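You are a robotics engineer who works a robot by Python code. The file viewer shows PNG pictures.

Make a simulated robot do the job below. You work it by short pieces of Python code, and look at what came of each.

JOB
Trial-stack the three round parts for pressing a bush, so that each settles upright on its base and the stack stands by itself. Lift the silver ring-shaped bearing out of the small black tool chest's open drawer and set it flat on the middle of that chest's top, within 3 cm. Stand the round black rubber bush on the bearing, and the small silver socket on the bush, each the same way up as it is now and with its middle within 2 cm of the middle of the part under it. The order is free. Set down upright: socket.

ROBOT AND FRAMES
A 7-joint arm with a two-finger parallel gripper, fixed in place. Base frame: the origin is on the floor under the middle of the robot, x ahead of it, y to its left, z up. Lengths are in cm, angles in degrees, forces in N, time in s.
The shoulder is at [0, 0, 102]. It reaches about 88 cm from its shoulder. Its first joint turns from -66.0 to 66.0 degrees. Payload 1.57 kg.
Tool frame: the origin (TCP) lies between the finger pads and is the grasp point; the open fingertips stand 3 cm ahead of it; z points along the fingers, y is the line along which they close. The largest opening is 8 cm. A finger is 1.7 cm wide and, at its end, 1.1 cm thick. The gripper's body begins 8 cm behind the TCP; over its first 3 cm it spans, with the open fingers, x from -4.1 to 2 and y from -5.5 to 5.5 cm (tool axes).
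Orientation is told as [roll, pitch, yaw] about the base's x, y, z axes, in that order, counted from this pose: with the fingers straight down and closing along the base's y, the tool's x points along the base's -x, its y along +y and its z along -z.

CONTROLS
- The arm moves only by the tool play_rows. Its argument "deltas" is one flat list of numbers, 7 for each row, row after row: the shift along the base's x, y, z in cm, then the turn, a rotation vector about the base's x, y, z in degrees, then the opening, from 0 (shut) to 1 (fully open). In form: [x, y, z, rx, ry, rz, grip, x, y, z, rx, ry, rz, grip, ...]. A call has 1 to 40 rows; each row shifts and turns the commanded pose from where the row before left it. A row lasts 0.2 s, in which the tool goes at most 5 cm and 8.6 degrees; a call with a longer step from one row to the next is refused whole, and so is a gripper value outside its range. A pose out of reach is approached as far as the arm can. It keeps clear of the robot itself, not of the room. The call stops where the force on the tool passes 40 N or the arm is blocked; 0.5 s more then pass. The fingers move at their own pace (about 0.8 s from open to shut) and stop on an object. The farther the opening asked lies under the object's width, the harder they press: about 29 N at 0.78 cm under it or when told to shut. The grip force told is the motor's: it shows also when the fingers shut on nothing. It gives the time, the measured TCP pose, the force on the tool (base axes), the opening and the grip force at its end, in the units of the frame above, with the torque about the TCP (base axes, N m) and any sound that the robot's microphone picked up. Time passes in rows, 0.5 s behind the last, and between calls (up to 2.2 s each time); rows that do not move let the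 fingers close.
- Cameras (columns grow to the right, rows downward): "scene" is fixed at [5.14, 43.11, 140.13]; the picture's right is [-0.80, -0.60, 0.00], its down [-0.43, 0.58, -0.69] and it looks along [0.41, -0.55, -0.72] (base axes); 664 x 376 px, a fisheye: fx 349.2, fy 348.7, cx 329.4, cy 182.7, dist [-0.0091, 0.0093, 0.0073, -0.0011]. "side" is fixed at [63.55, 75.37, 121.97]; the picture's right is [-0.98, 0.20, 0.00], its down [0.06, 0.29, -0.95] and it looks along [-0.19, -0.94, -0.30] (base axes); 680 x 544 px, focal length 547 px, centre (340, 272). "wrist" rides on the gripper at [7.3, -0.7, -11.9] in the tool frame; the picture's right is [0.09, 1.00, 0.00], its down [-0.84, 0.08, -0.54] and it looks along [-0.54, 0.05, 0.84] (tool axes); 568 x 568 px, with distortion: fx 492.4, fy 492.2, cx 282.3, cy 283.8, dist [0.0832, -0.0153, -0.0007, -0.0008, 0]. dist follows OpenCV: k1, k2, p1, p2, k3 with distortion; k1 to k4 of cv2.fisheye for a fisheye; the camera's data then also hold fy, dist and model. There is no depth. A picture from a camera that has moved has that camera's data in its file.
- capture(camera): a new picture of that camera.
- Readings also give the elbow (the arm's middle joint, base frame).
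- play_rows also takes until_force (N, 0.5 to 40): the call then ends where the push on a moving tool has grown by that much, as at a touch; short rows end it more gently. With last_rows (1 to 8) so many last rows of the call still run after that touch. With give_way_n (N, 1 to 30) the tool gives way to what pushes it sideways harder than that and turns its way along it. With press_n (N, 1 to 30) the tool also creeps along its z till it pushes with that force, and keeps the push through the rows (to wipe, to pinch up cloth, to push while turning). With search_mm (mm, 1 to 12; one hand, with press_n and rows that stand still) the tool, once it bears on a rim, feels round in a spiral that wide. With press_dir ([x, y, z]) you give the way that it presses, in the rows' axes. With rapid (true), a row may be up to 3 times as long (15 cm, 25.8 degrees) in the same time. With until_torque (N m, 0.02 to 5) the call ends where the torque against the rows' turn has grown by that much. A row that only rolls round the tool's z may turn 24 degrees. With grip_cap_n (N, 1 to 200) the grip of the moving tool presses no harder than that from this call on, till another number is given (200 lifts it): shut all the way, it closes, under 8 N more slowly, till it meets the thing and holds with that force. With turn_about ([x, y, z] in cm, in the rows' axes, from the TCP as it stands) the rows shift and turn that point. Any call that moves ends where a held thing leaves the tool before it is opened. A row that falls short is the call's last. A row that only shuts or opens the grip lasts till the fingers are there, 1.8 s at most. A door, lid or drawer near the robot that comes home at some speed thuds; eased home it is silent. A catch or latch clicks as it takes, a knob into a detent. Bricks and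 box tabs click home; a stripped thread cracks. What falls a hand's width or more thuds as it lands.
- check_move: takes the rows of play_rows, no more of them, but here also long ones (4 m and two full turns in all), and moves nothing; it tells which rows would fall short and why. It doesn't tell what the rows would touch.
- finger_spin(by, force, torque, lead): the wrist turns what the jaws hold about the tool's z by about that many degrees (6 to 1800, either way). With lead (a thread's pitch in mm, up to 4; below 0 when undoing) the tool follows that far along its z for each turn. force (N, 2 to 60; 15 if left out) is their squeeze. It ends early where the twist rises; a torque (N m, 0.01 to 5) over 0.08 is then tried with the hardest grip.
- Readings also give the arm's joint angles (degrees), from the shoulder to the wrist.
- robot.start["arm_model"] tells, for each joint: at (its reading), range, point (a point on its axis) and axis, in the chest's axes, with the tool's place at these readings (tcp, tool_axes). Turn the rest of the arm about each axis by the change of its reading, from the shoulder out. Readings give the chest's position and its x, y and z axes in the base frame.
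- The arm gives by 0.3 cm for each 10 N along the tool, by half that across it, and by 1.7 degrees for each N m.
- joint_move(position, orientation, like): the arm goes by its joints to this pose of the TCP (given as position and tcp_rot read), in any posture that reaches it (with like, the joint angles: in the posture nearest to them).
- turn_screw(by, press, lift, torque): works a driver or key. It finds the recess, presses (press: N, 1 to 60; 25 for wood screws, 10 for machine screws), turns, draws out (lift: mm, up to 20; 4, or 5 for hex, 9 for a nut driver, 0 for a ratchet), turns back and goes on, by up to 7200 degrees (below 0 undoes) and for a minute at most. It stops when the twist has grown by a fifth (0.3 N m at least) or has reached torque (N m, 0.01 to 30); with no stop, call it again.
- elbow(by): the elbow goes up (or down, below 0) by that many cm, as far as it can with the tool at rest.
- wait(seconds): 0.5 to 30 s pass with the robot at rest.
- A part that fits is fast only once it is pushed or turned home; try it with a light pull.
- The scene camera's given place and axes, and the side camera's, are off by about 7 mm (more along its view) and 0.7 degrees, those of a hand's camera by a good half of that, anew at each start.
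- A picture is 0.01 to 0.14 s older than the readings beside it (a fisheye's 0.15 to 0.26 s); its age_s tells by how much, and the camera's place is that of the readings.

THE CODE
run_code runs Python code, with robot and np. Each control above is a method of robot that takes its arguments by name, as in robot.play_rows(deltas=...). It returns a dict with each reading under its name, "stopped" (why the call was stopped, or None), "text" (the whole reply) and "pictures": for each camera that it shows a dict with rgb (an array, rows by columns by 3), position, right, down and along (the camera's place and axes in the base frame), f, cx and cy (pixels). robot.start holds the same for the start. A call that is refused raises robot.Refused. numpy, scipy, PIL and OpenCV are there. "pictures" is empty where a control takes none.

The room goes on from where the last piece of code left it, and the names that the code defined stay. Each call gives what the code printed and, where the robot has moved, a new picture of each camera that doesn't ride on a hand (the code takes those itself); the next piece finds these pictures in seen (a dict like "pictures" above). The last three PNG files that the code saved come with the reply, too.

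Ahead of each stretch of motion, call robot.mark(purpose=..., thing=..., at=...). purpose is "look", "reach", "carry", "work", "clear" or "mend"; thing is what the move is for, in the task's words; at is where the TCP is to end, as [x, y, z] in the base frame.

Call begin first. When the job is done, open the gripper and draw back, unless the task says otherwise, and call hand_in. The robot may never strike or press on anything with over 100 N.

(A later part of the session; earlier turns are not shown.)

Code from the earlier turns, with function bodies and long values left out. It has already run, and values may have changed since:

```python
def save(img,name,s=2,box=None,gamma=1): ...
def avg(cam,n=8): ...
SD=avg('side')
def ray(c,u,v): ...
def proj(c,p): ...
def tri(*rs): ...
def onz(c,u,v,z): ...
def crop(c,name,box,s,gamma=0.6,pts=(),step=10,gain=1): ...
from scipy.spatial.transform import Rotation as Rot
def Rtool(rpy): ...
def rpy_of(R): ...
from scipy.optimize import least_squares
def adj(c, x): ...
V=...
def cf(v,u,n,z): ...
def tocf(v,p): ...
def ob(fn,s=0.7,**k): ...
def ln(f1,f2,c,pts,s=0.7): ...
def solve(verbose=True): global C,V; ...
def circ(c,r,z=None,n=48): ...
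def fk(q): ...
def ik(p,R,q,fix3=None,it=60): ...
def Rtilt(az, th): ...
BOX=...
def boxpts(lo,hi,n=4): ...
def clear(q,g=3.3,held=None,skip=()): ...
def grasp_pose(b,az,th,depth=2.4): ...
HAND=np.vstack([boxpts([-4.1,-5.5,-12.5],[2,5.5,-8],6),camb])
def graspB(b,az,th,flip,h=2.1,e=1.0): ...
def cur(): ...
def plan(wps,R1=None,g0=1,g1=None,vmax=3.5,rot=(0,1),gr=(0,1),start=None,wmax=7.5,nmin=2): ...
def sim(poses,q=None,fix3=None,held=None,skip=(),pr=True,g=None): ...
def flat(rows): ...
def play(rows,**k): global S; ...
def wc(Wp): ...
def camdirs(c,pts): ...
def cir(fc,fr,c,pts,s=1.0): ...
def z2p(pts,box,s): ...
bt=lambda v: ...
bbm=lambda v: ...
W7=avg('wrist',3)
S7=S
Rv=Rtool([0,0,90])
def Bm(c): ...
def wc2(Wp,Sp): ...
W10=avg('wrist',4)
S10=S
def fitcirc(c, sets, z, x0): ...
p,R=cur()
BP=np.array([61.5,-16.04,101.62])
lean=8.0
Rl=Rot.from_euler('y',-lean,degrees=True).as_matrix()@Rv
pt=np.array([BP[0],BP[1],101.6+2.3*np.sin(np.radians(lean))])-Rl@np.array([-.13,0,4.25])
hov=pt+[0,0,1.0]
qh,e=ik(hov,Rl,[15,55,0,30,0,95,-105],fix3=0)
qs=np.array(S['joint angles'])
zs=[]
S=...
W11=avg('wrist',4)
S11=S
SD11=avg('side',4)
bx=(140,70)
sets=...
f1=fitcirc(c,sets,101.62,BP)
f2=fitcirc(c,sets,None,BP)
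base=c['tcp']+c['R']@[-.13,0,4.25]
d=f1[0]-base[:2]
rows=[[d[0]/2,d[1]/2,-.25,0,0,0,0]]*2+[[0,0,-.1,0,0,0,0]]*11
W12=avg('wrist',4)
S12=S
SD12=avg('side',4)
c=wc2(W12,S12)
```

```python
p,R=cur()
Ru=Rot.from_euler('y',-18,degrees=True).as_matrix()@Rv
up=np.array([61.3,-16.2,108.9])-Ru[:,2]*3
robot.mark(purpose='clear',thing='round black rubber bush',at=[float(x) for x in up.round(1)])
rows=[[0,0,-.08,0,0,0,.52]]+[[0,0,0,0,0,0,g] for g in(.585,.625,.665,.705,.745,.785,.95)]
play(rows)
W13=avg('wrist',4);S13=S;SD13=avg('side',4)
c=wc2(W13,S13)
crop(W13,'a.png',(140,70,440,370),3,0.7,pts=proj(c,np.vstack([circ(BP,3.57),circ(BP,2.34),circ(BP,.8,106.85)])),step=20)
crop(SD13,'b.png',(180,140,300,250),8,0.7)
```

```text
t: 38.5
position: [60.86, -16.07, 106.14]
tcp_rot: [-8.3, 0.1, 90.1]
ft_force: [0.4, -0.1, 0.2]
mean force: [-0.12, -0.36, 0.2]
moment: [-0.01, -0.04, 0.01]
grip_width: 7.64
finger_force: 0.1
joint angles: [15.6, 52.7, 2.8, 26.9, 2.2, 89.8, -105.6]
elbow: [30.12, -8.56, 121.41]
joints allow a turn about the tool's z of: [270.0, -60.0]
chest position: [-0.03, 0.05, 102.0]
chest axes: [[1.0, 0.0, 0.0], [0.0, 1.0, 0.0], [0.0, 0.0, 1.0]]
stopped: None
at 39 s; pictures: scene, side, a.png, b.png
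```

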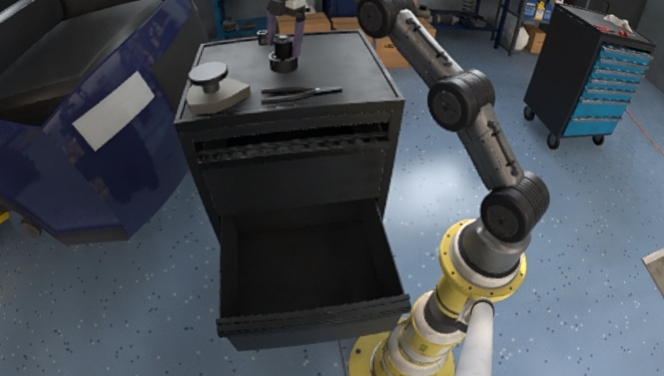

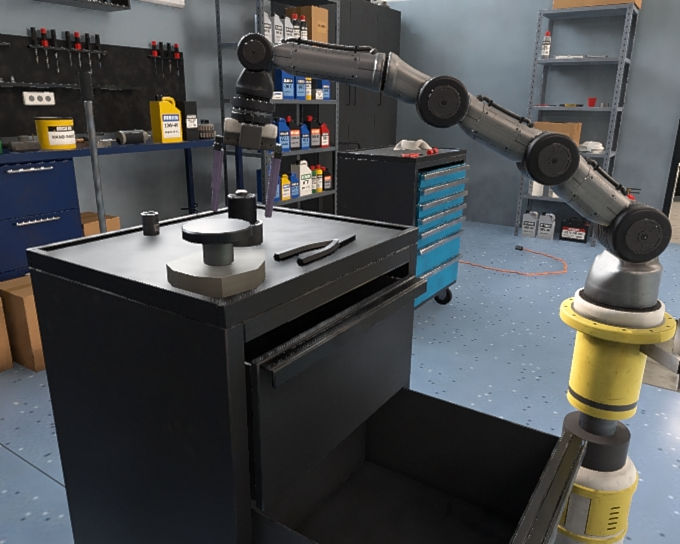

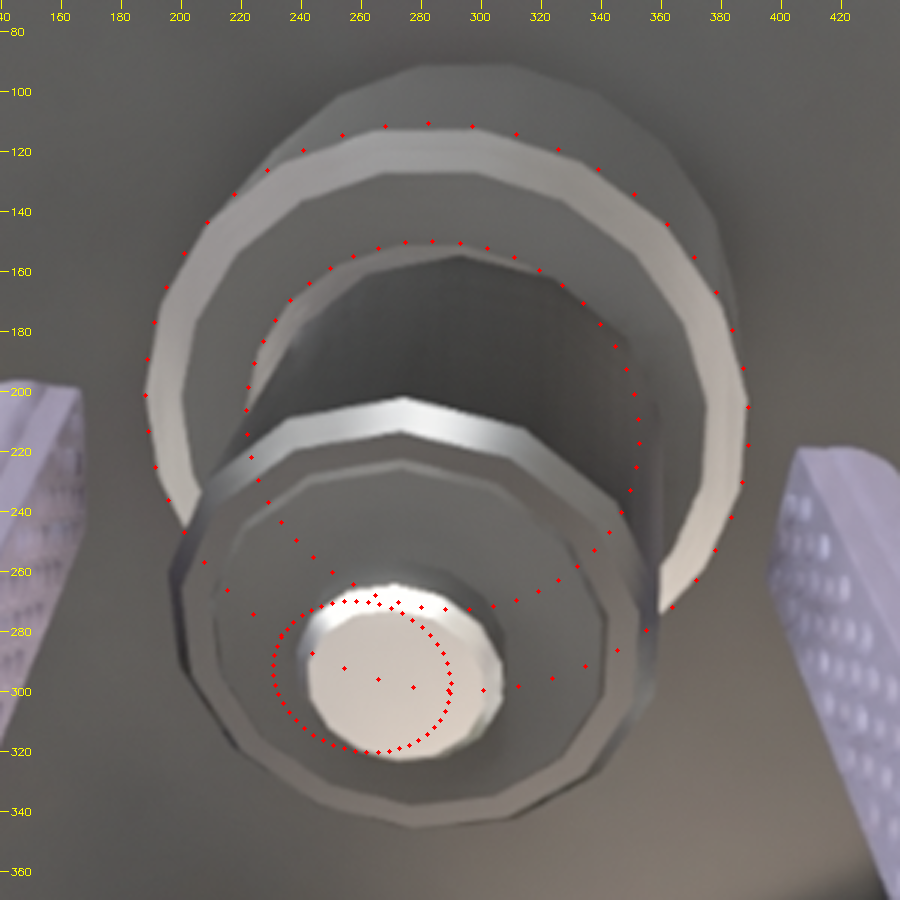

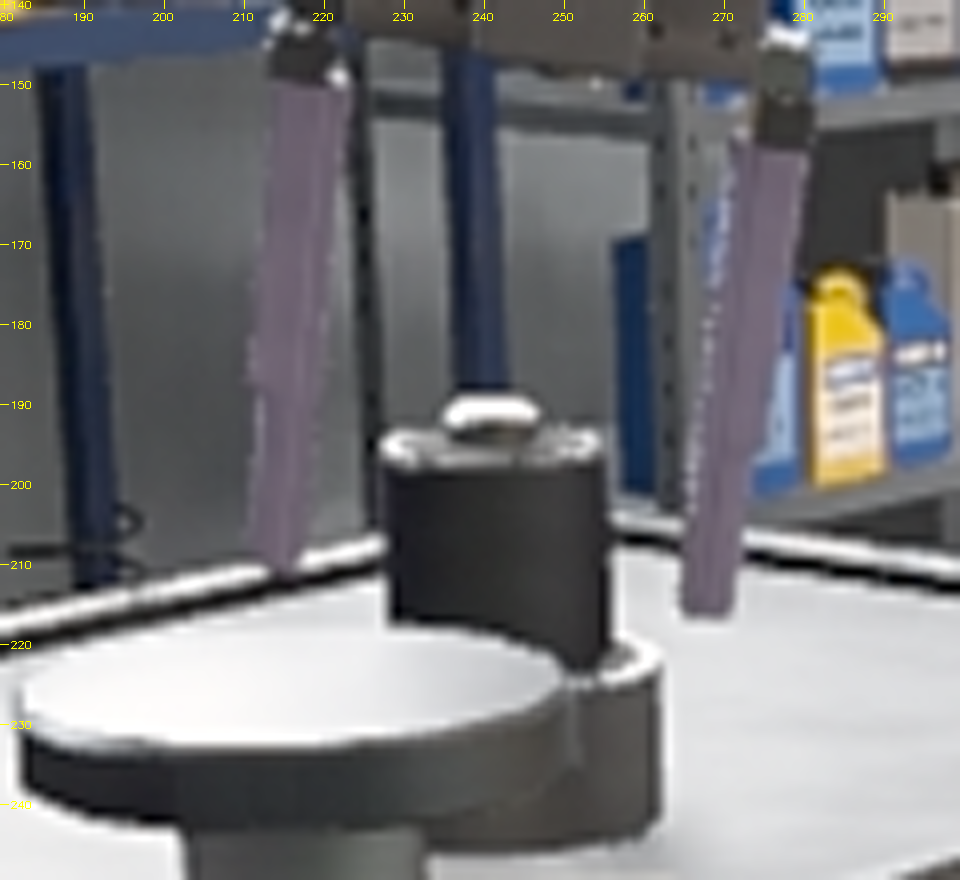

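```python
PIN=onz(c,272,297.5,106.85);print('pin',PIN,tri(ray(c,272,297.5),ray(C['sd'],240.8,190.3)))
print('base vertex',onz(c,293,154.5,101.62),'top vertex',onz(c,274,213,106.27),'opposite',onz(c,278,345,106.27))
c7=wc2(W7,S7);sk=V['socktop']
crop(W7,'a.png',(160,0,240,50),10,0.6,pts=proj(c7,circ(sk,1.3,98.3)))
crop(SD,'b.png',(125,195,175,245),14,0.7,step=5,pts=proj(C['sd'],np.vstack([circ(sk,1.3,n=20),circ(sk,1.3,98.4,n=20)])))
for k in('bush','bearing','sock'):BOX.pop(k,None)
BOX['upper']=([0,-42,68.8],[49.7,0,98.35])
BOX['rimF']=([0,-1.2,98],[49.7,0,99.2]);BOX['rimR']=([0,-42,98],[1.2,0,99.2]);BOX['rimB']=([0,-42,98],[49.7,-40.6,99.2])
CYL={'bearing':(BP[:2],3.6,101.65),'bush':(PIN[:2],2.35,106.3),'pin':(PIN[:2],1,106.9),'sock':(sk[:2],1.35,102.15)}
def clear2(q,g,held=None):
    p,R,ps,_=fk(q);L=np.linspace(0,1,15)[:,None]
    F=np.vstack([boxpts([-.85,g/2,-.5],[.85,g/2+1.1,3],5),boxpts([-1,g/2,-8],[1,g/2+1.6,-.5],7)]);F=np.vstack([F,F*[1,-1,1]])
    Sx=[('hand',ps[5]+L*(p-R[:,2]*13-ps[5]),3.7),('l4',ps[4]+L*(ps[5]-ps[4]),4),('body',p+HAND@R.T,0),('fing',p+F@R.T,0)]
    if held is not None:Sx.append(('held',p+held@R.T,0))
    out=[]
    for nm,pts,r in Sx:
        for k,(cc,rr,zt) in CYL.items():
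            d=np.c_[np.linalg.norm(pts[:,:2]-cc,axis=1)-rr,pts[:,2]-zt];dd=np.linalg.norm(np.maximum(d,0),axis=1)+np.minimum(d.max(1),0)
            out.append((round(float(dd.min()-r),1),nm,k))
    return sorted(out+clear(q,g,held))
def sim2(poses,q=None,held=None,g=None):
    q=np.array(S['joint angles']) if q is None else q
    for p,R,gg in poses:
        q,e=ik(p,R,q);print(p.round(1),round(np.linalg.norm(p-R[:,2]*22.1-[0,0,102]),1),q.round(0),round(e,3),clear2(q,gg*8 if g is None else g,held)[:3])
    return q
r1,p1=plan([up],Ru,g0=.95,vmax=1.6);q=sim2(p1);print()
Rs=Rtilt(180,50)
gs=np.array([sk[0],sk[1],98.3+2.35])-Rs[:,2]*(3-1.0)
pres=gs-Rs[:,2]*4
r2,p2=plan([up+[2.5,-4,4],pres+[-3.5,-.5,7],pres],Rs,g0=.95,g1=.6,vmax=3,rot=(0,.8),start=(up,Ru),wmax=8.2);q=sim2(p2,q);print()
r3,p3=plan([gs],Rs,g0=.6,vmax=1.3,start=(pres,Rs));q=sim2(p3,q)
print(robot.check_move(deltas=flat(np.vstack([r1,r2,r3])))['text'])
```

```text
pin [ 61.18 -16.05 106.85] (array([ 61.18, -16.14, 106.99]), [0.02, 0.02])
base vertex [ 61.49 -18.25 101.62] top vertex [ 61.4  -18.21 106.27] opposite [ 60.92 -14.   106.27]
[ 60.8 -16.1 106.5] 65.2 [  16.   51.    4.   28.    2.   89. -106.] 0.0 [(1.2, 'fing', 'bush'), (1.3, 'fing', 'bearing'), (2.4, 'fing', 'pin')]
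[ 60.8 -16.1 107.4] 64.9 [  16.   49.    5.   30.    3.   87. -106.] 0.0 [(1.3, 'fing', 'bush'), (2.1, 'fing', 'bearing'), (2.5, 'fing', 'pin')]
[ 60.6 -16.1 108.9] 64.5 [  16.   45.    6.   32.    4.   84. -106.] 0.0 [(1.2, 'fing', 'bush'), (2.6, 'fing', 'pin'), (3.5, 'fing', 'bearing')]
[ 60.5 -16.2 110.5] 64.1 [  17.   42.    7.   34.    5.   81. -107.] 0.0 [(1.2, 'fing', 'bush'), (2.5, 'fing', 'pin'), (4.8, 'fing', 'bearing')]
[ 60.4 -16.2 111.4] 63.9 [  17.   40.    7.   35.    5.   80. -107.] 0.0 [(1.6, 'fing', 'bush'), (2.6, 'fing', 'pin'), (5.6, 'fing', 'bearing')]
[ 60.4 -16.2 111.8] 63.8 [  17.   40.    8.   36.    5.   79. -107.] 0.0 [(1.8, 'fing', 'bush'), (2.6, 'fing', 'pin'), (5.9, 'fing', 'bearing')]

[ 60.5 -16.3 111.9] 64.0 [  17.   40.    7.   35.    5.   80. -107.] 0.0 [(1.9, 'fing', 'bush'), (2.6, 'fing', 'pin'), (6.0, 'fing', 'bearing')]
[ 60.7 -16.7 112.3] 64.3 [  18.   42.    6.   33.    6.   81. -105.] 0.0 [(2.1, 'fing', 'bush'), (2.5, 'fing', 'pin'), (6.3, 'fing', 'bearing')]
[ 61.1 -17.3 112.9] 64.8 [  19.   44.    4.   31.    8.   83. -103.] 0.0 [(2.5, 'fing', 'bush'), (2.5, 'fing', 'pin'), (6.8, 'fing', 'bearing')]
[ 61.6 -18.1 113.7] 65.3 [ 20.  47.   2.  28.  10.  84. -98.] 0.0 [(2.9, 'fing', 'pin'), (3.0, 'fing', 'bush'), (7.5, 'fing', 'bearing')]
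[ 62.1 -18.9 114.3] 65.7 [ 21.  49.   0.  24.  12.  85. -93.] 0.0 [(3.3, 'fing', 'pin'), (3.5, 'fing', 'bush'), (8.1, 'fing', 'bearing')]
[ 62.8 -19.8 114.7] 66.0 [ 22.  52.  -1.  22.  15.  85. -88.] 0.0 [(3.5, 'fing', 'pin'), (3.8, 'fing', 'bush'), (8.5, 'fing', 'bearing')]
[ 63.7 -20.6 114.7] 66.1 [ 23.  53.  -2.  21.  17.  83. -82.] 0.0 [(3.6, 'fing', 'pin'), (3.9, 'fing', 'bush'), (8.5, 'fing', 'bearing')]
[ 64.5 -21.4 114.4] 65.9 [ 24.  52.   0.  22.  19.  79. -76.] 0.0 [(3.8, 'fing', 'bush'), (3.8, 'fing', 'pin'), (8.4, 'fing', 'bearing')]
[ 65.4 -22.  114. ] 65.5 [ 25.  50.   3.  25.  21.  74. -70.] 0.0 [(3.9, 'fing', 'bush'), (4.2, 'fing', 'pin'), (8.1, 'fing', 'bearing')]
[ 66.2 -22.6 113.4] 65.0 [ 25.  48.   5.  28.  23.  68. -65.] 0.0 [(4.3, 'fing', 'bush'), (5.0, 'fing', 'pin'), (7.9, 'fing', 'bearing')]
[ 67.  -23.2 112.7] 64.5 [ 26.  46.   8.  31.  25.  62. -60.] 0.0 [(5.0, 'fing', 'bush'), (5.8, 'fing', 'pin'), (7.8, 'fing', 'bearing')]
[ 67.8 -23.6 112. ] 64.0 [ 26.  44.  10.  33.  26.  57. -55.] 0.0 [(5.6, 'fing', 'bush'), (6.1, 'fing', 'pin'), (7.9, 'fing', 'bearing')]
[ 68.6 -24.  111.1] 63.5 [ 26.  43.  12.  35.  27.  52. -50.] 0.0 [(5.8, 'fing', 'bush'), (6.5, 'fing', 'pin'), (8.1, 'body', 'pin')]
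[ 69.3 -24.2 110.2] 63.0 [ 25.  43.  13.  36.  28.  47. -46.] 0.0 [(6.1, 'fing', 'bush'), (6.7, 'fing', 'pin'), (7.2, 'body', 'pin')]
[ 69.9 -24.3 109.2] 62.6 [ 25.  42.  15.  38.  29.  43. -42.] 0.0 [(6.1, 'fing', 'bush'), (6.3, 'body', 'pin'), (6.4, 'fing', 'sock')]
[ 70.5 -24.3 108.2] 62.3 [ 24.  42.  16.  39.  30.  40. -40.] 0.0 [(5.2, 'fing', 'sock'), (5.5, 'body', 'pin'), (5.6, 'body', 'bush')]
[ 71.1 -24.3 107.1] 62.4 [ 24.  44.  16.  38.  30.  39. -40.] 0.0 [(4.2, 'fing', 'sock'), (4.6, 'body', 'bush'), (4.7, 'body', 'pin')]
[ 71.6 -24.2 106.1] 62.5 [ 24.  45.  16.  37.  30.  38. -40.] 0.0 [(3.3, 'fing', 'sock'), (3.8, 'body', 'bush'), (4.1, 'body', 'pin')]
[ 72.  -24.1 105.2] 62.6 [ 24.  46.  16.  37.  30.  38. -40.] 0.0 [(2.5, 'fing', 'sock'), (3.2, 'body', 'bush'), (3.7, 'body', 'pin')]
[ 72.3 -24.1 104.7] 62.7 [ 24.  47.  16.  36.  30.  38. -40.] 0.0 [(2.1, 'fing', 'sock'), (2.9, 'body', 'bush'), (3.5, 'body', 'pin')]
[ 72.4 -24.1 104.5] 62.7 [ 23.  47.  16.  36.  30.  37. -40.] 0.0 [(1.9, 'fing', 'sock'), (2.9, 'body', 'bush'), (3.4, 'body', 'pin')]

[ 72.5 -24.1 104.4] 62.8 [ 23.  48.  16.  36.  30.  38. -40.] 0.0 [(1.8, 'fing', 'sock'), (2.9, 'body', 'bush'), (3.4, 'body', 'pin')]
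[ 73.1 -24.1 103.9] 63.2 [ 23.  49.  15.  34.  29.  38. -39.] 0.0 [(1.4, 'fing', 'sock'), (2.9, 'body', 'bush'), (3.0, 'fing', 'upper')]
[ 73.9 -24.1 103.2] 63.8 [ 23.  53.  13.  32.  29.  39. -38.] 0.0 [(1.1, 'fing', 'sock'), (2.2, 'fing', 'rimB'), (2.3, 'fing', 'upper')]
[ 74.8 -24.1 102.5] 64.3 [ 23.  56.  11.  29.  28.  40. -37.] 0.0 [(1.1, 'fing', 'sock'), (1.3, 'fing', 'rimB'), (1.6, 'fing', 'upper')]
[ 75.3 -24.1 102.1] 64.7 [ 22.  58.   9.  27.  27.  40. -36.] 0.0 [(0.8, 'fing', 'rimB'), (1.1, 'fing', 'sock'), (1.1, 'fing', 'upper')]
[ 75.4 -24.1 101.9] 64.8 [ 22.  59.   9.  27.  27.  41. -36.] 0.0 [(0.7, 'fing', 'rimB'), (1.0, 'fing', 'upper'), (1.1, 'fing', 'sock')]
every row is in reach
at 39 s; pictures: scene, side, a.png, b.png
```

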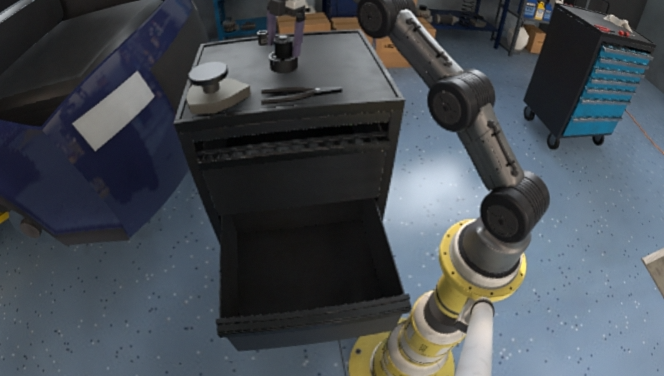

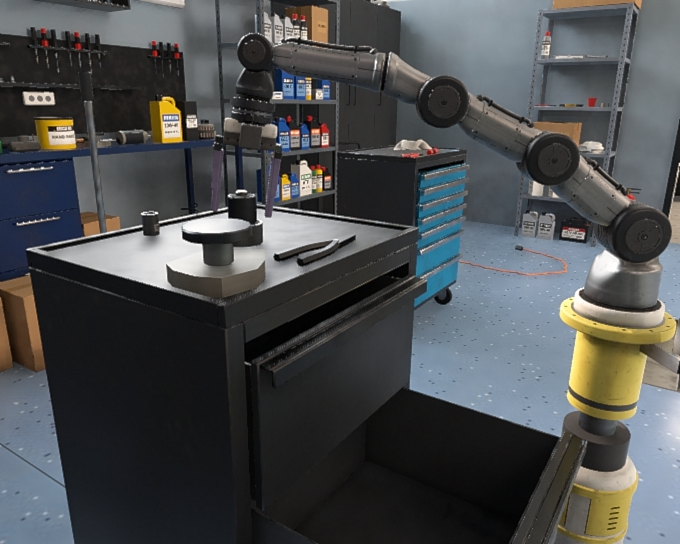

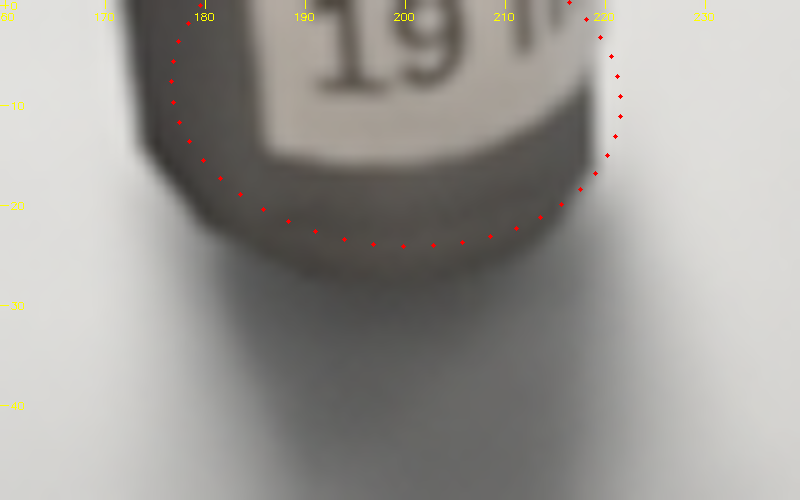

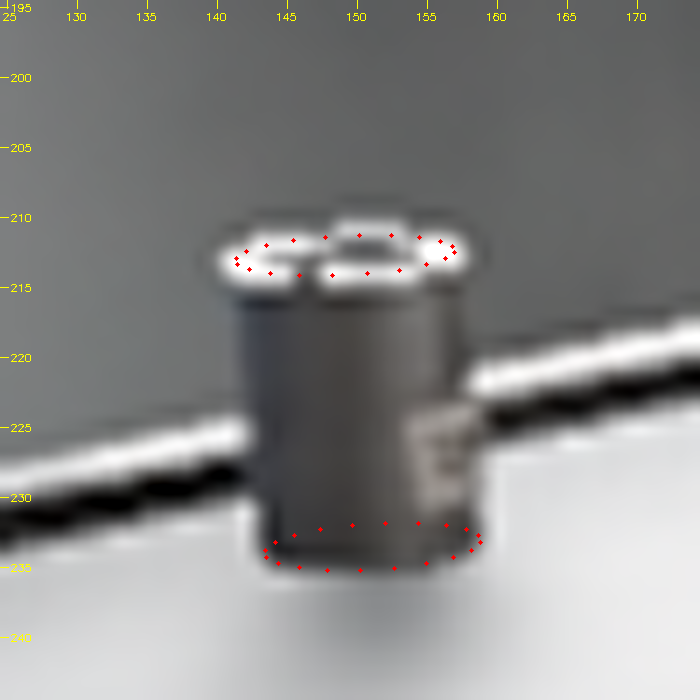

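```python
f=fitcirc(c7,[(1.3,0,z2p([(140,150),(200,222),(300,272),(385,285),(470,270),(550,228),(593,165)],(160,0),10))],98.3,sk);print(f)
sk=np.array([f[0][0],f[0][1],102.12]);CYL['sock']=(sk[:2],1.35,102.15)
Ru=Rot.from_euler('y',-22,degrees=True).as_matrix()@Rv
up=np.array([61.2,-16.2,109.8])-Ru[:,2]*3
r1,p1=plan([up],Ru,g0=.95,vmax=1.8);q=sim2(p1);print()
Rs=Rtilt(183,50)
gs=np.array([sk[0],sk[1],98.3+2.35])-Rs[:,2]*(3-1.0)
pres=gs-Rs[:,2]*4
r2,p2=plan([up+[2,-4,2.2],pres+[-3.5,-.5,6],pres],Rs,g0=.95,g1=.6,vmax=3,rot=(0,.85),start=(up,Ru),wmax=8.4);q=sim2(p2,q);print()
r3,p3=plan([gs],Rs,g0=.6,vmax=1.3,start=(pres,Rs));q=sim2(p3,q)
print(robot.check_move(deltas=flat(np.vstack([r1,r2,r3])))['text'])
```

```text
(array([ 76.832, -23.754]), np.float64(0.016))
[ 60.8 -16.1 106.4] 65.1 [  16.   51.    4.   28.    2.   88. -106.] 0.0 [(1.2, 'fing', 'bush'), (1.3, 'fing', 'bearing'), (2.4, 'fing', 'pin')]
[ 60.7 -16.1 107.2] 64.8 [  16.   48.    5.   31.    3.   86. -106.] 0.0 [(1.2, 'fing', 'bush'), (1.9, 'fing', 'bearing'), (2.4, 'fing', 'pin')]
[ 60.6 -16.1 108.6] 64.2 [  16.   44.    7.   34.    4.   82. -106.] 0.0 [(1.3, 'fing', 'bush'), (2.6, 'fing', 'pin'), (3.1, 'fing', 'bearing')]
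[ 60.4 -16.2 110.2] 63.5 [  17.   40.    9.   37.    5.   78. -107.] 0.0 [(1.2, 'fing', 'bush'), (2.6, 'fing', 'pin'), (4.4, 'fing', 'bearing')]
[ 60.2 -16.2 111.5] 63.0 [  17.   36.   10.   39.    6.   75. -108.] 0.0 [(1.6, 'fing', 'bush'), (2.6, 'fing', 'pin'), (5.5, 'fing', 'bearing')]
[ 60.1 -16.2 112.3] 62.6 [  17.   35.   11.   41.    7.   73. -108.] 0.0 [(2.2, 'fing', 'bush'), (2.8, 'fing', 'pin'), (6.2, 'fing', 'bearing')]
[ 60.1 -16.2 112.6] 62.5 [  17.   34.   11.   41.    7.   73. -108.] 0.0 [(2.4, 'fing', 'bush'), (2.9, 'fing', 'pin'), (6.4, 'fing', 'bearing')]

[ 60.2 -16.4 112.7] 62.7 [  18.   34.   11.   41.    7.   73. -108.] 0.0 [(2.4, 'fing', 'bush'), (2.9, 'fing', 'pin'), (6.5, 'fing', 'bearing')]
[ 60.4 -16.9 112.9] 63.0 [  18.   36.   10.   39.    8.   74. -107.] 0.0 [(2.5, 'fing', 'bush'), (2.8, 'fing', 'pin'), (6.7, 'fing', 'bearing')]
[ 60.8 -17.7 113.4] 63.6 [  19.   38.    9.   37.    9.   75. -104.] 0.0 [(2.8, 'fing', 'bush'), (2.8, 'fing', 'pin'), (7.1, 'fing', 'bearing')]
[ 61.4 -18.7 113.9] 64.1 [  21.   40.    7.   34.   12.   76. -100.] 0.0 [(3.0, 'fing', 'pin'), (3.1, 'fing', 'bush'), (7.5, 'fing', 'bearing')]
[ 62.1 -19.7 114.1] 64.6 [ 22.  43.   6.  32.  14.  77. -95.] 0.0 [(2.9, 'fing', 'pin'), (3.2, 'fing', 'bush'), (7.7, 'fing', 'bearing')]
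[ 63.  -20.6 113.9] 64.8 [ 23.  44.   5.  30.  17.  76. -90.] 0.0 [(2.8, 'fing', 'pin'), (3.0, 'fing', 'bush'), (7.5, 'fing', 'bearing')]
[ 63.9 -21.3 113.5] 64.9 [ 24.  45.   5.  30.  19.  73. -84.] 0.0 [(2.8, 'fing', 'bush'), (2.9, 'fing', 'pin'), (7.3, 'fing', 'bearing')]
[ 64.9 -22.  113. ] 64.7 [ 25.  46.   6.  30.  22.  70. -78.] 0.0 [(2.8, 'fing', 'bush'), (3.4, 'fing', 'pin'), (6.9, 'fing', 'bearing')]
[ 65.8 -22.6 112.4] 64.5 [ 26.  45.   7.  31.  24.  66. -72.] 0.0 [(3.3, 'fing', 'bush'), (4.2, 'fing', 'pin'), (6.7, 'fing', 'bearing')]
[ 66.7 -23.1 111.7] 64.2 [ 26.  45.   9.  33.  26.  62. -67.] 0.0 [(4.1, 'fing', 'bush'), (4.8, 'fing', 'pin'), (6.6, 'fing', 'bearing')]
[ 67.6 -23.6 111. ] 63.8 [ 26.  45.  10.  34.  28.  57. -61.] 0.0 [(4.6, 'fing', 'bush'), (5.2, 'fing', 'pin'), (6.8, 'fing', 'bearing')]
[ 68.5 -23.9 110.2] 63.4 [ 26.  44.  11.  35.  30.  53. -56.] 0.0 [(5.0, 'fing', 'bush'), (5.8, 'fing', 'pin'), (7.1, 'fing', 'bearing')]
[ 69.3 -24.2 109.3] 63.1 [ 26.  44.  13.  36.  31.  48. -52.] 0.0 [(5.3, 'fing', 'bush'), (6.1, 'fing', 'pin'), (6.4, 'body', 'pin')]
[ 70.  -24.3 108.3] 62.8 [ 26.  44.  14.  38.  32.  45. -48.] 0.0 [(5.4, 'fing', 'bush'), (5.5, 'body', 'pin'), (5.6, 'body', 'bush')]
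[ 70.7 -24.2 107.2] 62.5 [ 25.  44.  15.  38.  33.  41. -45.] 0.0 [(4.5, 'fing', 'sock'), (4.7, 'body', 'bush'), (4.7, 'body', 'pin')]
[ 71.3 -24.1 106.1] 62.6 [ 25.  46.  15.  38.  33.  40. -45.] 0.0 [(3.4, 'fing', 'sock'), (3.7, 'body', 'bush'), (4.0, 'body', 'pin')]
[ 71.8 -24.1 105.2] 62.8 [ 24.  47.  15.  37.  33.  40. -45.] 0.0 [(2.6, 'fing', 'sock'), (3.1, 'body', 'bush'), (3.7, 'body', 'pin')]
[ 72.1 -24.  104.7] 62.9 [ 24.  48.  14.  36.  33.  40. -45.] 0.0 [(2.1, 'fing', 'sock'), (2.8, 'body', 'bush'), (3.5, 'body', 'pin')]
[ 72.2 -24.  104.5] 62.9 [ 24.  48.  14.  36.  33.  40. -45.] 0.0 [(1.9, 'fing', 'sock'), (2.7, 'body', 'bush'), (3.4, 'body', 'pin')]

[ 72.4 -24.  104.4] 63.0 [ 24.  49.  14.  36.  33.  40. -45.] 0.0 [(1.8, 'fing', 'sock'), (2.8, 'body', 'bush'), (3.4, 'body', 'pin')]
[ 72.9 -24.  103.9] 63.4 [ 24.  51.  13.  34.  33.  40. -44.] 0.0 [(1.4, 'fing', 'sock'), (2.7, 'body', 'bush'), (3.0, 'fing', 'upper')]
[ 73.8 -23.9 103.2] 63.9 [ 24.  54.  12.  32.  32.  41. -43.] 0.0 [(1.1, 'fing', 'sock'), (2.3, 'fing', 'upper'), (2.4, 'fing', 'rimB')]
[ 74.6 -23.9 102.5] 64.5 [ 23.  57.  10.  29.  31.  42. -41.] 0.0 [(1.1, 'fing', 'sock'), (1.5, 'fing', 'rimB'), (1.6, 'fing', 'upper')]
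[ 75.1 -23.8 102.1] 64.9 [ 23.  59.   8.  27.  30.  42. -40.] 0.0 [(1.0, 'fing', 'rimB'), (1.1, 'fing', 'sock'), (1.1, 'fing', 'upper')]
[ 75.3 -23.8 101.9] 65.0 [ 23.  60.   8.  27.  30.  43. -40.] 0.0 [(0.9, 'fing', 'rimB'), (1.0, 'fing', 'upper'), (1.1, 'fing', 'sock')]
every row is in reach
at 39 s; pictures: scene, side
```

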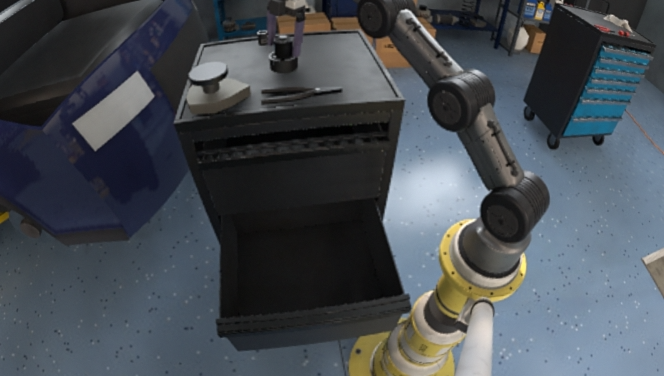

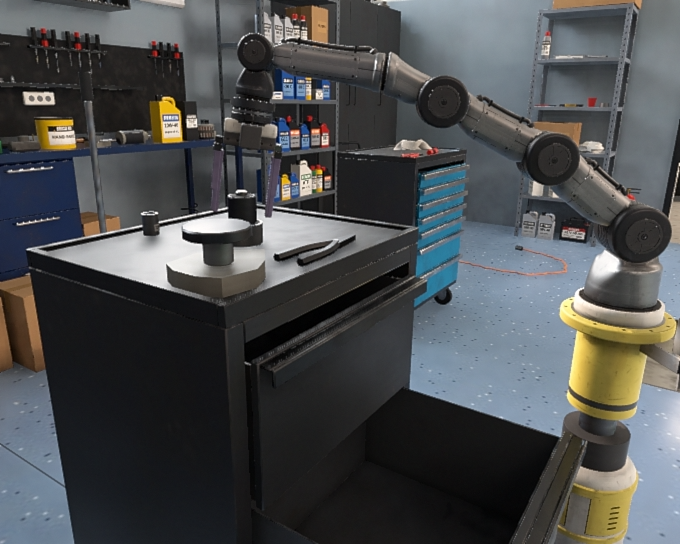

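```python
robot.mark(purpose='clear',thing='round black rubber bush',at=[float(x) for x in up.round(1)])
play(r1)
W14=avg('wrist',2);S14=S
assert S['stopped'] is None and 'out of reach' not in S['text']
robot.mark(purpose='reach',thing='small silver socket',at=[float(x) for x in gs.round(1)])
play(r2)
W15=avg('wrist',4);S15=S;SD15=avg('side',4)
c=wc2(W15,S15)
crop(W15,'a.png',(140,100,440,400),4,0.7,pts=proj(c,np.vstack([circ(sk,1.32,n=24),circ(sk,1.32,98.3,n=24)])),step=20)
crop(SD15,'b.png',(120,110,300,250),6,0.7)
crop(W14,'c.png',(140,70,440,370),3,0.7,pts=proj(wc2(W14,S14),np.vstack([circ(BP,3.57),circ(PIN,.8,106.85,n=16)])),step=20)
```

```text
t: 40.2
position: [60.14, -16.38, 112.38]
tcp_rot: [-21.7, -0.2, 90.1]
ft_force: [1.0, -0.8, 0.2]
moment: [-0.05, 0.01, 0.01]
grip_width: 7.64
finger_force: 0.1
joint angles: [17.6, 34.9, 10.5, 40.6, 7.0, 73.5, -108.5]
elbow: [24.42, -7.82, 128.02]
joints allow a turn about the tool's z of: [280.0, -60.0]
chest position: [-0.03, 0.05, 102.0]
chest axes: [[1.0, 0.0, 0.0], [0.0, 1.0, 0.0], [0.0, 0.0, 1.0]]
stopped: None
t: 44.4
position: [72.32, -24.21, 104.43]
tcp_rot: [0.3, -49.7, 2.9]
ft_force: [0.6, 0.0, -0.1]
moment: [0.01, -0.01, 0.0]
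grip_width: 4.91
finger_force: 0.0
joint angles: [24.4, 49.4, 13.2, 35.5, 33.2, 40.6, -44.9]
elbow: [28.99, -12.99, 119.93]
joints allow a turn about the tool's z of: [220.0, -130.0]
chest position: [-0.03, 0.05, 102.0]
chest axes: [[1.0, 0.0, 0.0], [0.0, 1.0, 0.0], [0.0, 0.0, 1.0]]
stopped: None
at 44 s; pictures: scene, side, a.png, b.png, c.png
```

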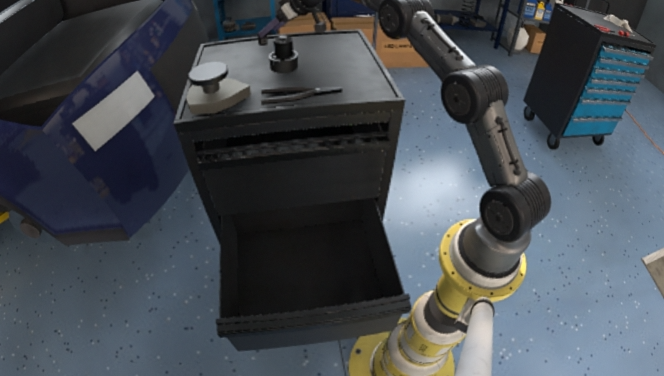

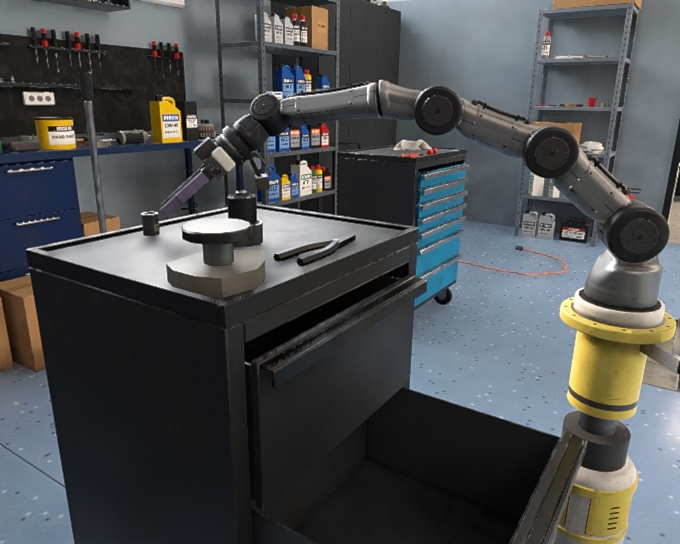

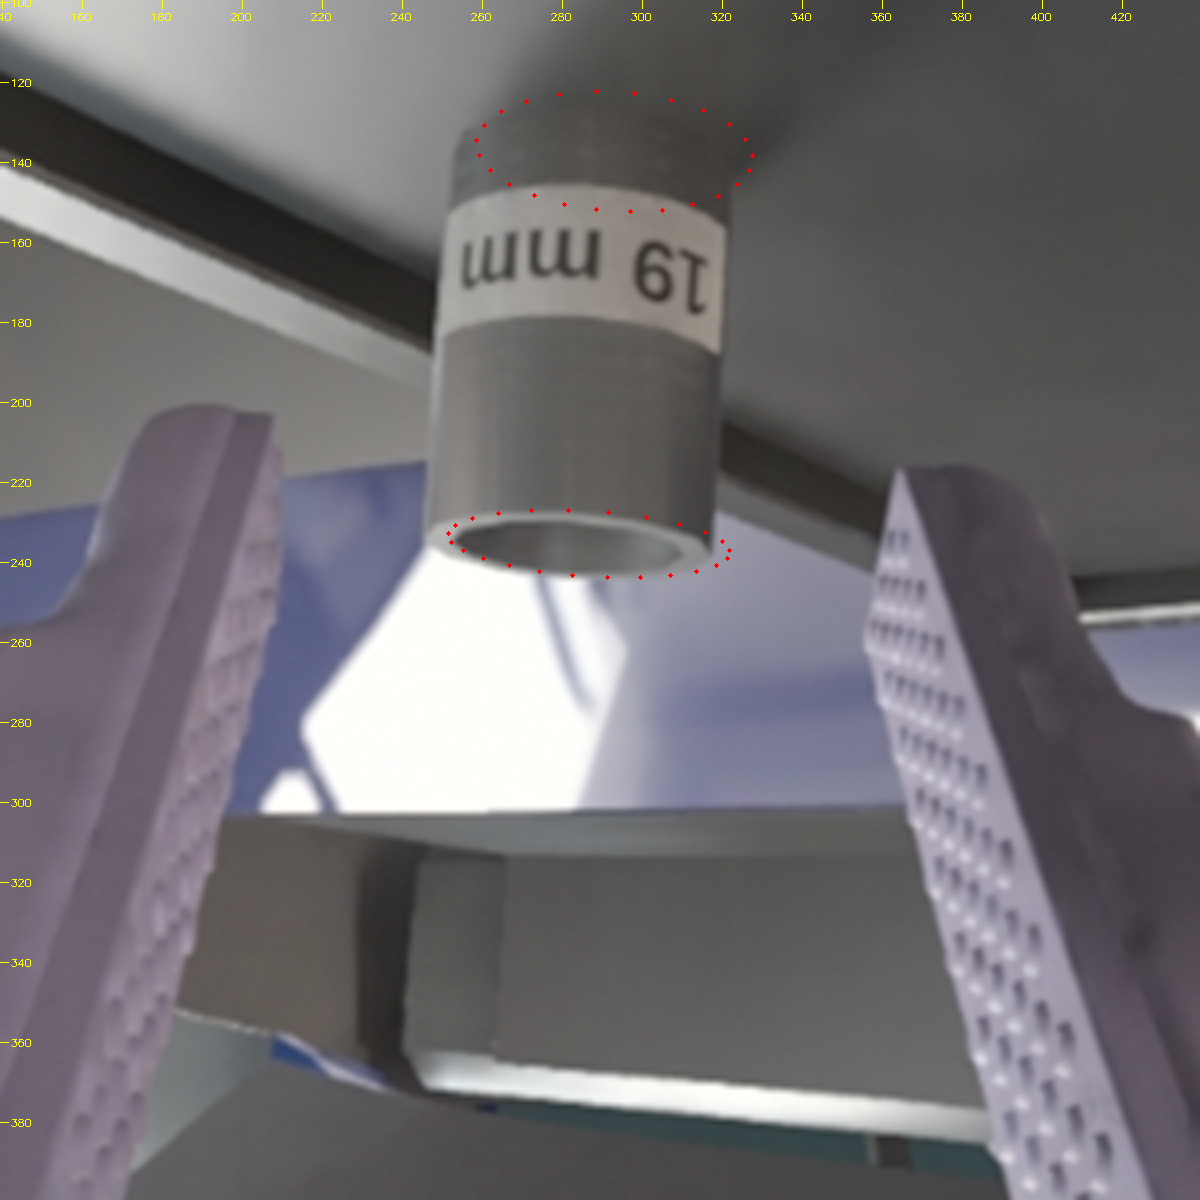

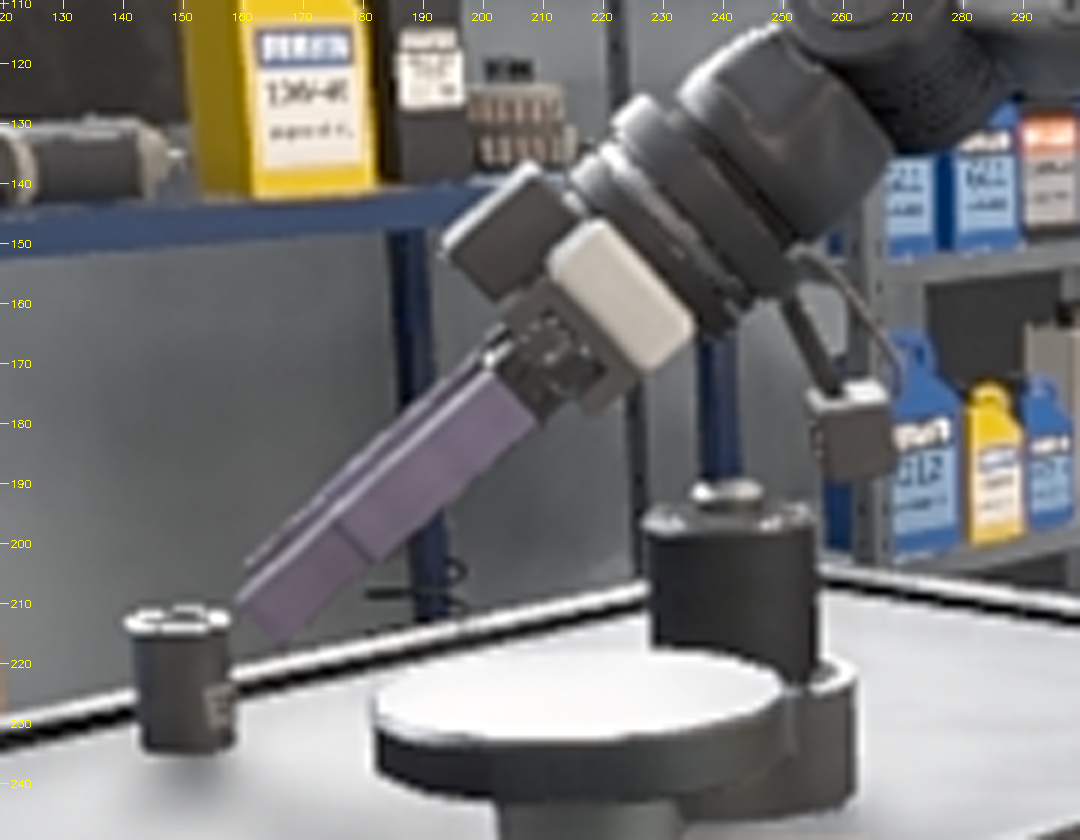

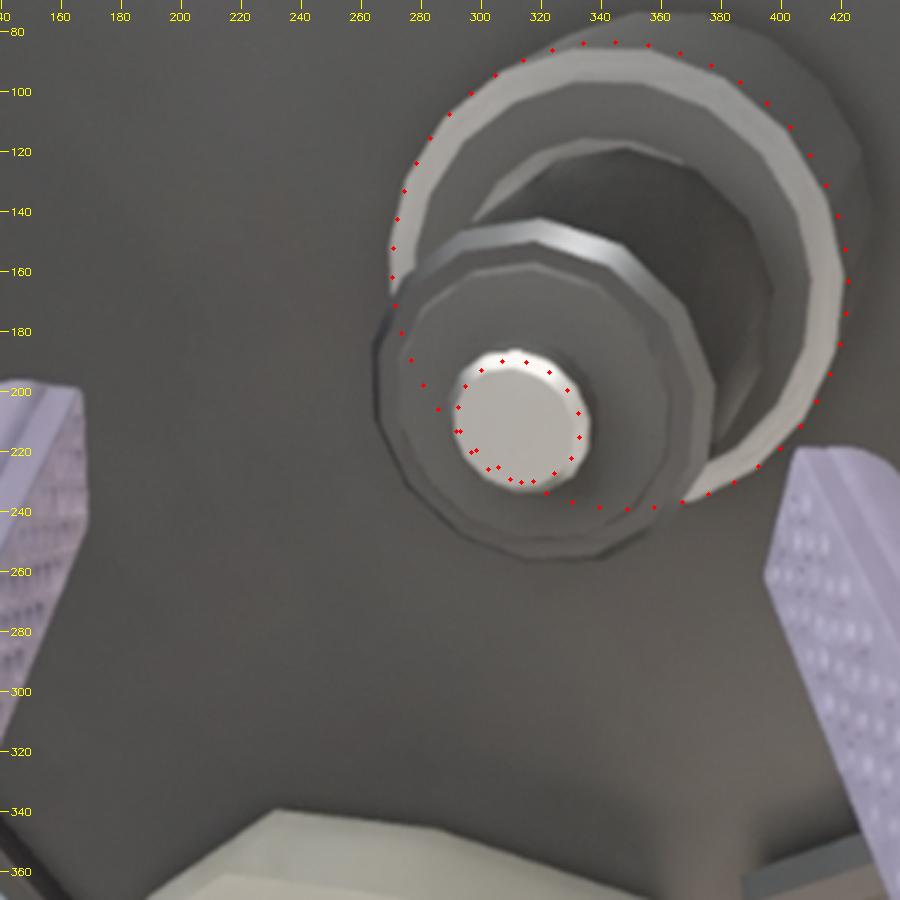

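```python
t_=tri(ray(c,281.7,235.7),ray(C['sd'],149.2,212.7));print(t_,c['tcp'])
sk=t_[0];CYL['sock']=(sk[:2],1.35,102.15)
Rc=c['R']
gs=np.array([sk[0],sk[1],98.3+2.35])-Rc[:,2]*(3-1.05)
r3,p3=plan([gs],Rc,g0=.6,g1=.52,vmax=1.2,start=(c['tcp'],Rc));q=sim2(p3)
chk=robot.check_move(deltas=flat(r3))['text'];print(chk);assert 'every row' in chk
play(np.vstack([r3,[0,0,0,0,0,0,.52],[0,0,0,0,0,0,0]]),grip_cap_n=18)
W16=avg('wrist',4);S16=S;SD16=avg('side',4)
c=wc2(W16,S16)
crop(W16,'a.png',(140,100,440,400),4,0.7,pts=proj(c,np.vstack([circ(sk,1.32,n=24),circ(sk,1.32,98.3,n=24)])),step=20)
crop(SD16,'b.png',(120,110,300,250),6,0.7)
```

```text
(array([ 76.94, -23.94, 102.13]), [0.03, 0.03]) [ 72.28190383 -24.19888702 104.45163373]
[ 72.5 -24.2 104.3] 63.3 [ 24.  50.  13.  35.  33.  41. -45.] 0.0 [(1.8, 'fing', 'sock'), (2.9, 'body', 'bush'), (3.4, 'fing', 'upper')]
[ 73.  -24.2 103.9] 63.6 [ 24.  52.  12.  34.  32.  41. -44.] 0.0 [(1.3, 'fing', 'sock'), (2.9, 'body', 'bush'), (2.9, 'fing', 'upper')]
[ 73.9 -24.1 103.2] 64.2 [ 24.  55.  10.  31.  31.  42. -42.] 0.0 [(0.9, 'fing', 'sock'), (2.2, 'fing', 'upper'), (2.3, 'fing', 'rimB')]
[ 74.7 -24.1 102.5] 64.8 [ 23.  59.   8.  28.  30.  43. -41.] 0.0 [(0.8, 'fing', 'sock'), (1.4, 'fing', 'rimB'), (1.5, 'fing', 'upper')]
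[ 75.3 -24.  102.1] 65.2 [ 23.  61.   6.  26.  29.  44. -40.] 0.0 [(0.7, 'fing', 'sock'), (1.0, 'fing', 'rimB'), (1.1, 'fing', 'upper')]
[ 75.5 -24.  101.9] 65.3 [ 23.  62.   6.  25.  29.  44. -39.] 0.0 [(0.7, 'fing', 'sock'), (0.9, 'fing', 'rimB'), (1.0, 'fing', 'upper')]
every row is in reach
t: 47.2
position: [75.3, -23.94, 101.87]
tcp_rot: [0.8, -49.9, 2.7]
ft_force: [-0.2, 1.1, -0.2]
mean force: [0.15, -0.13, 0.26]
moment: [-0.03, 0.0, 0.0]
grip_width: 2.75
finger_force: 16.5
joint angles: [23.2, 61.3, 6.5, 26.0, 30.1, 43.5, -40.2]
elbow: [31.66, -13.43, 115.33]
joints allow a turn about the tool's z of: [210.0, -130.0]
chest position: [-0.03, 0.05, 102.0]
chest axes: [[1.0, 0.0, 0.0], [0.0, 1.0, 0.0], [0.0, 0.0, 1.0]]
stopped: None
at 47 s; pictures: scene, side, a.png, b.png
```

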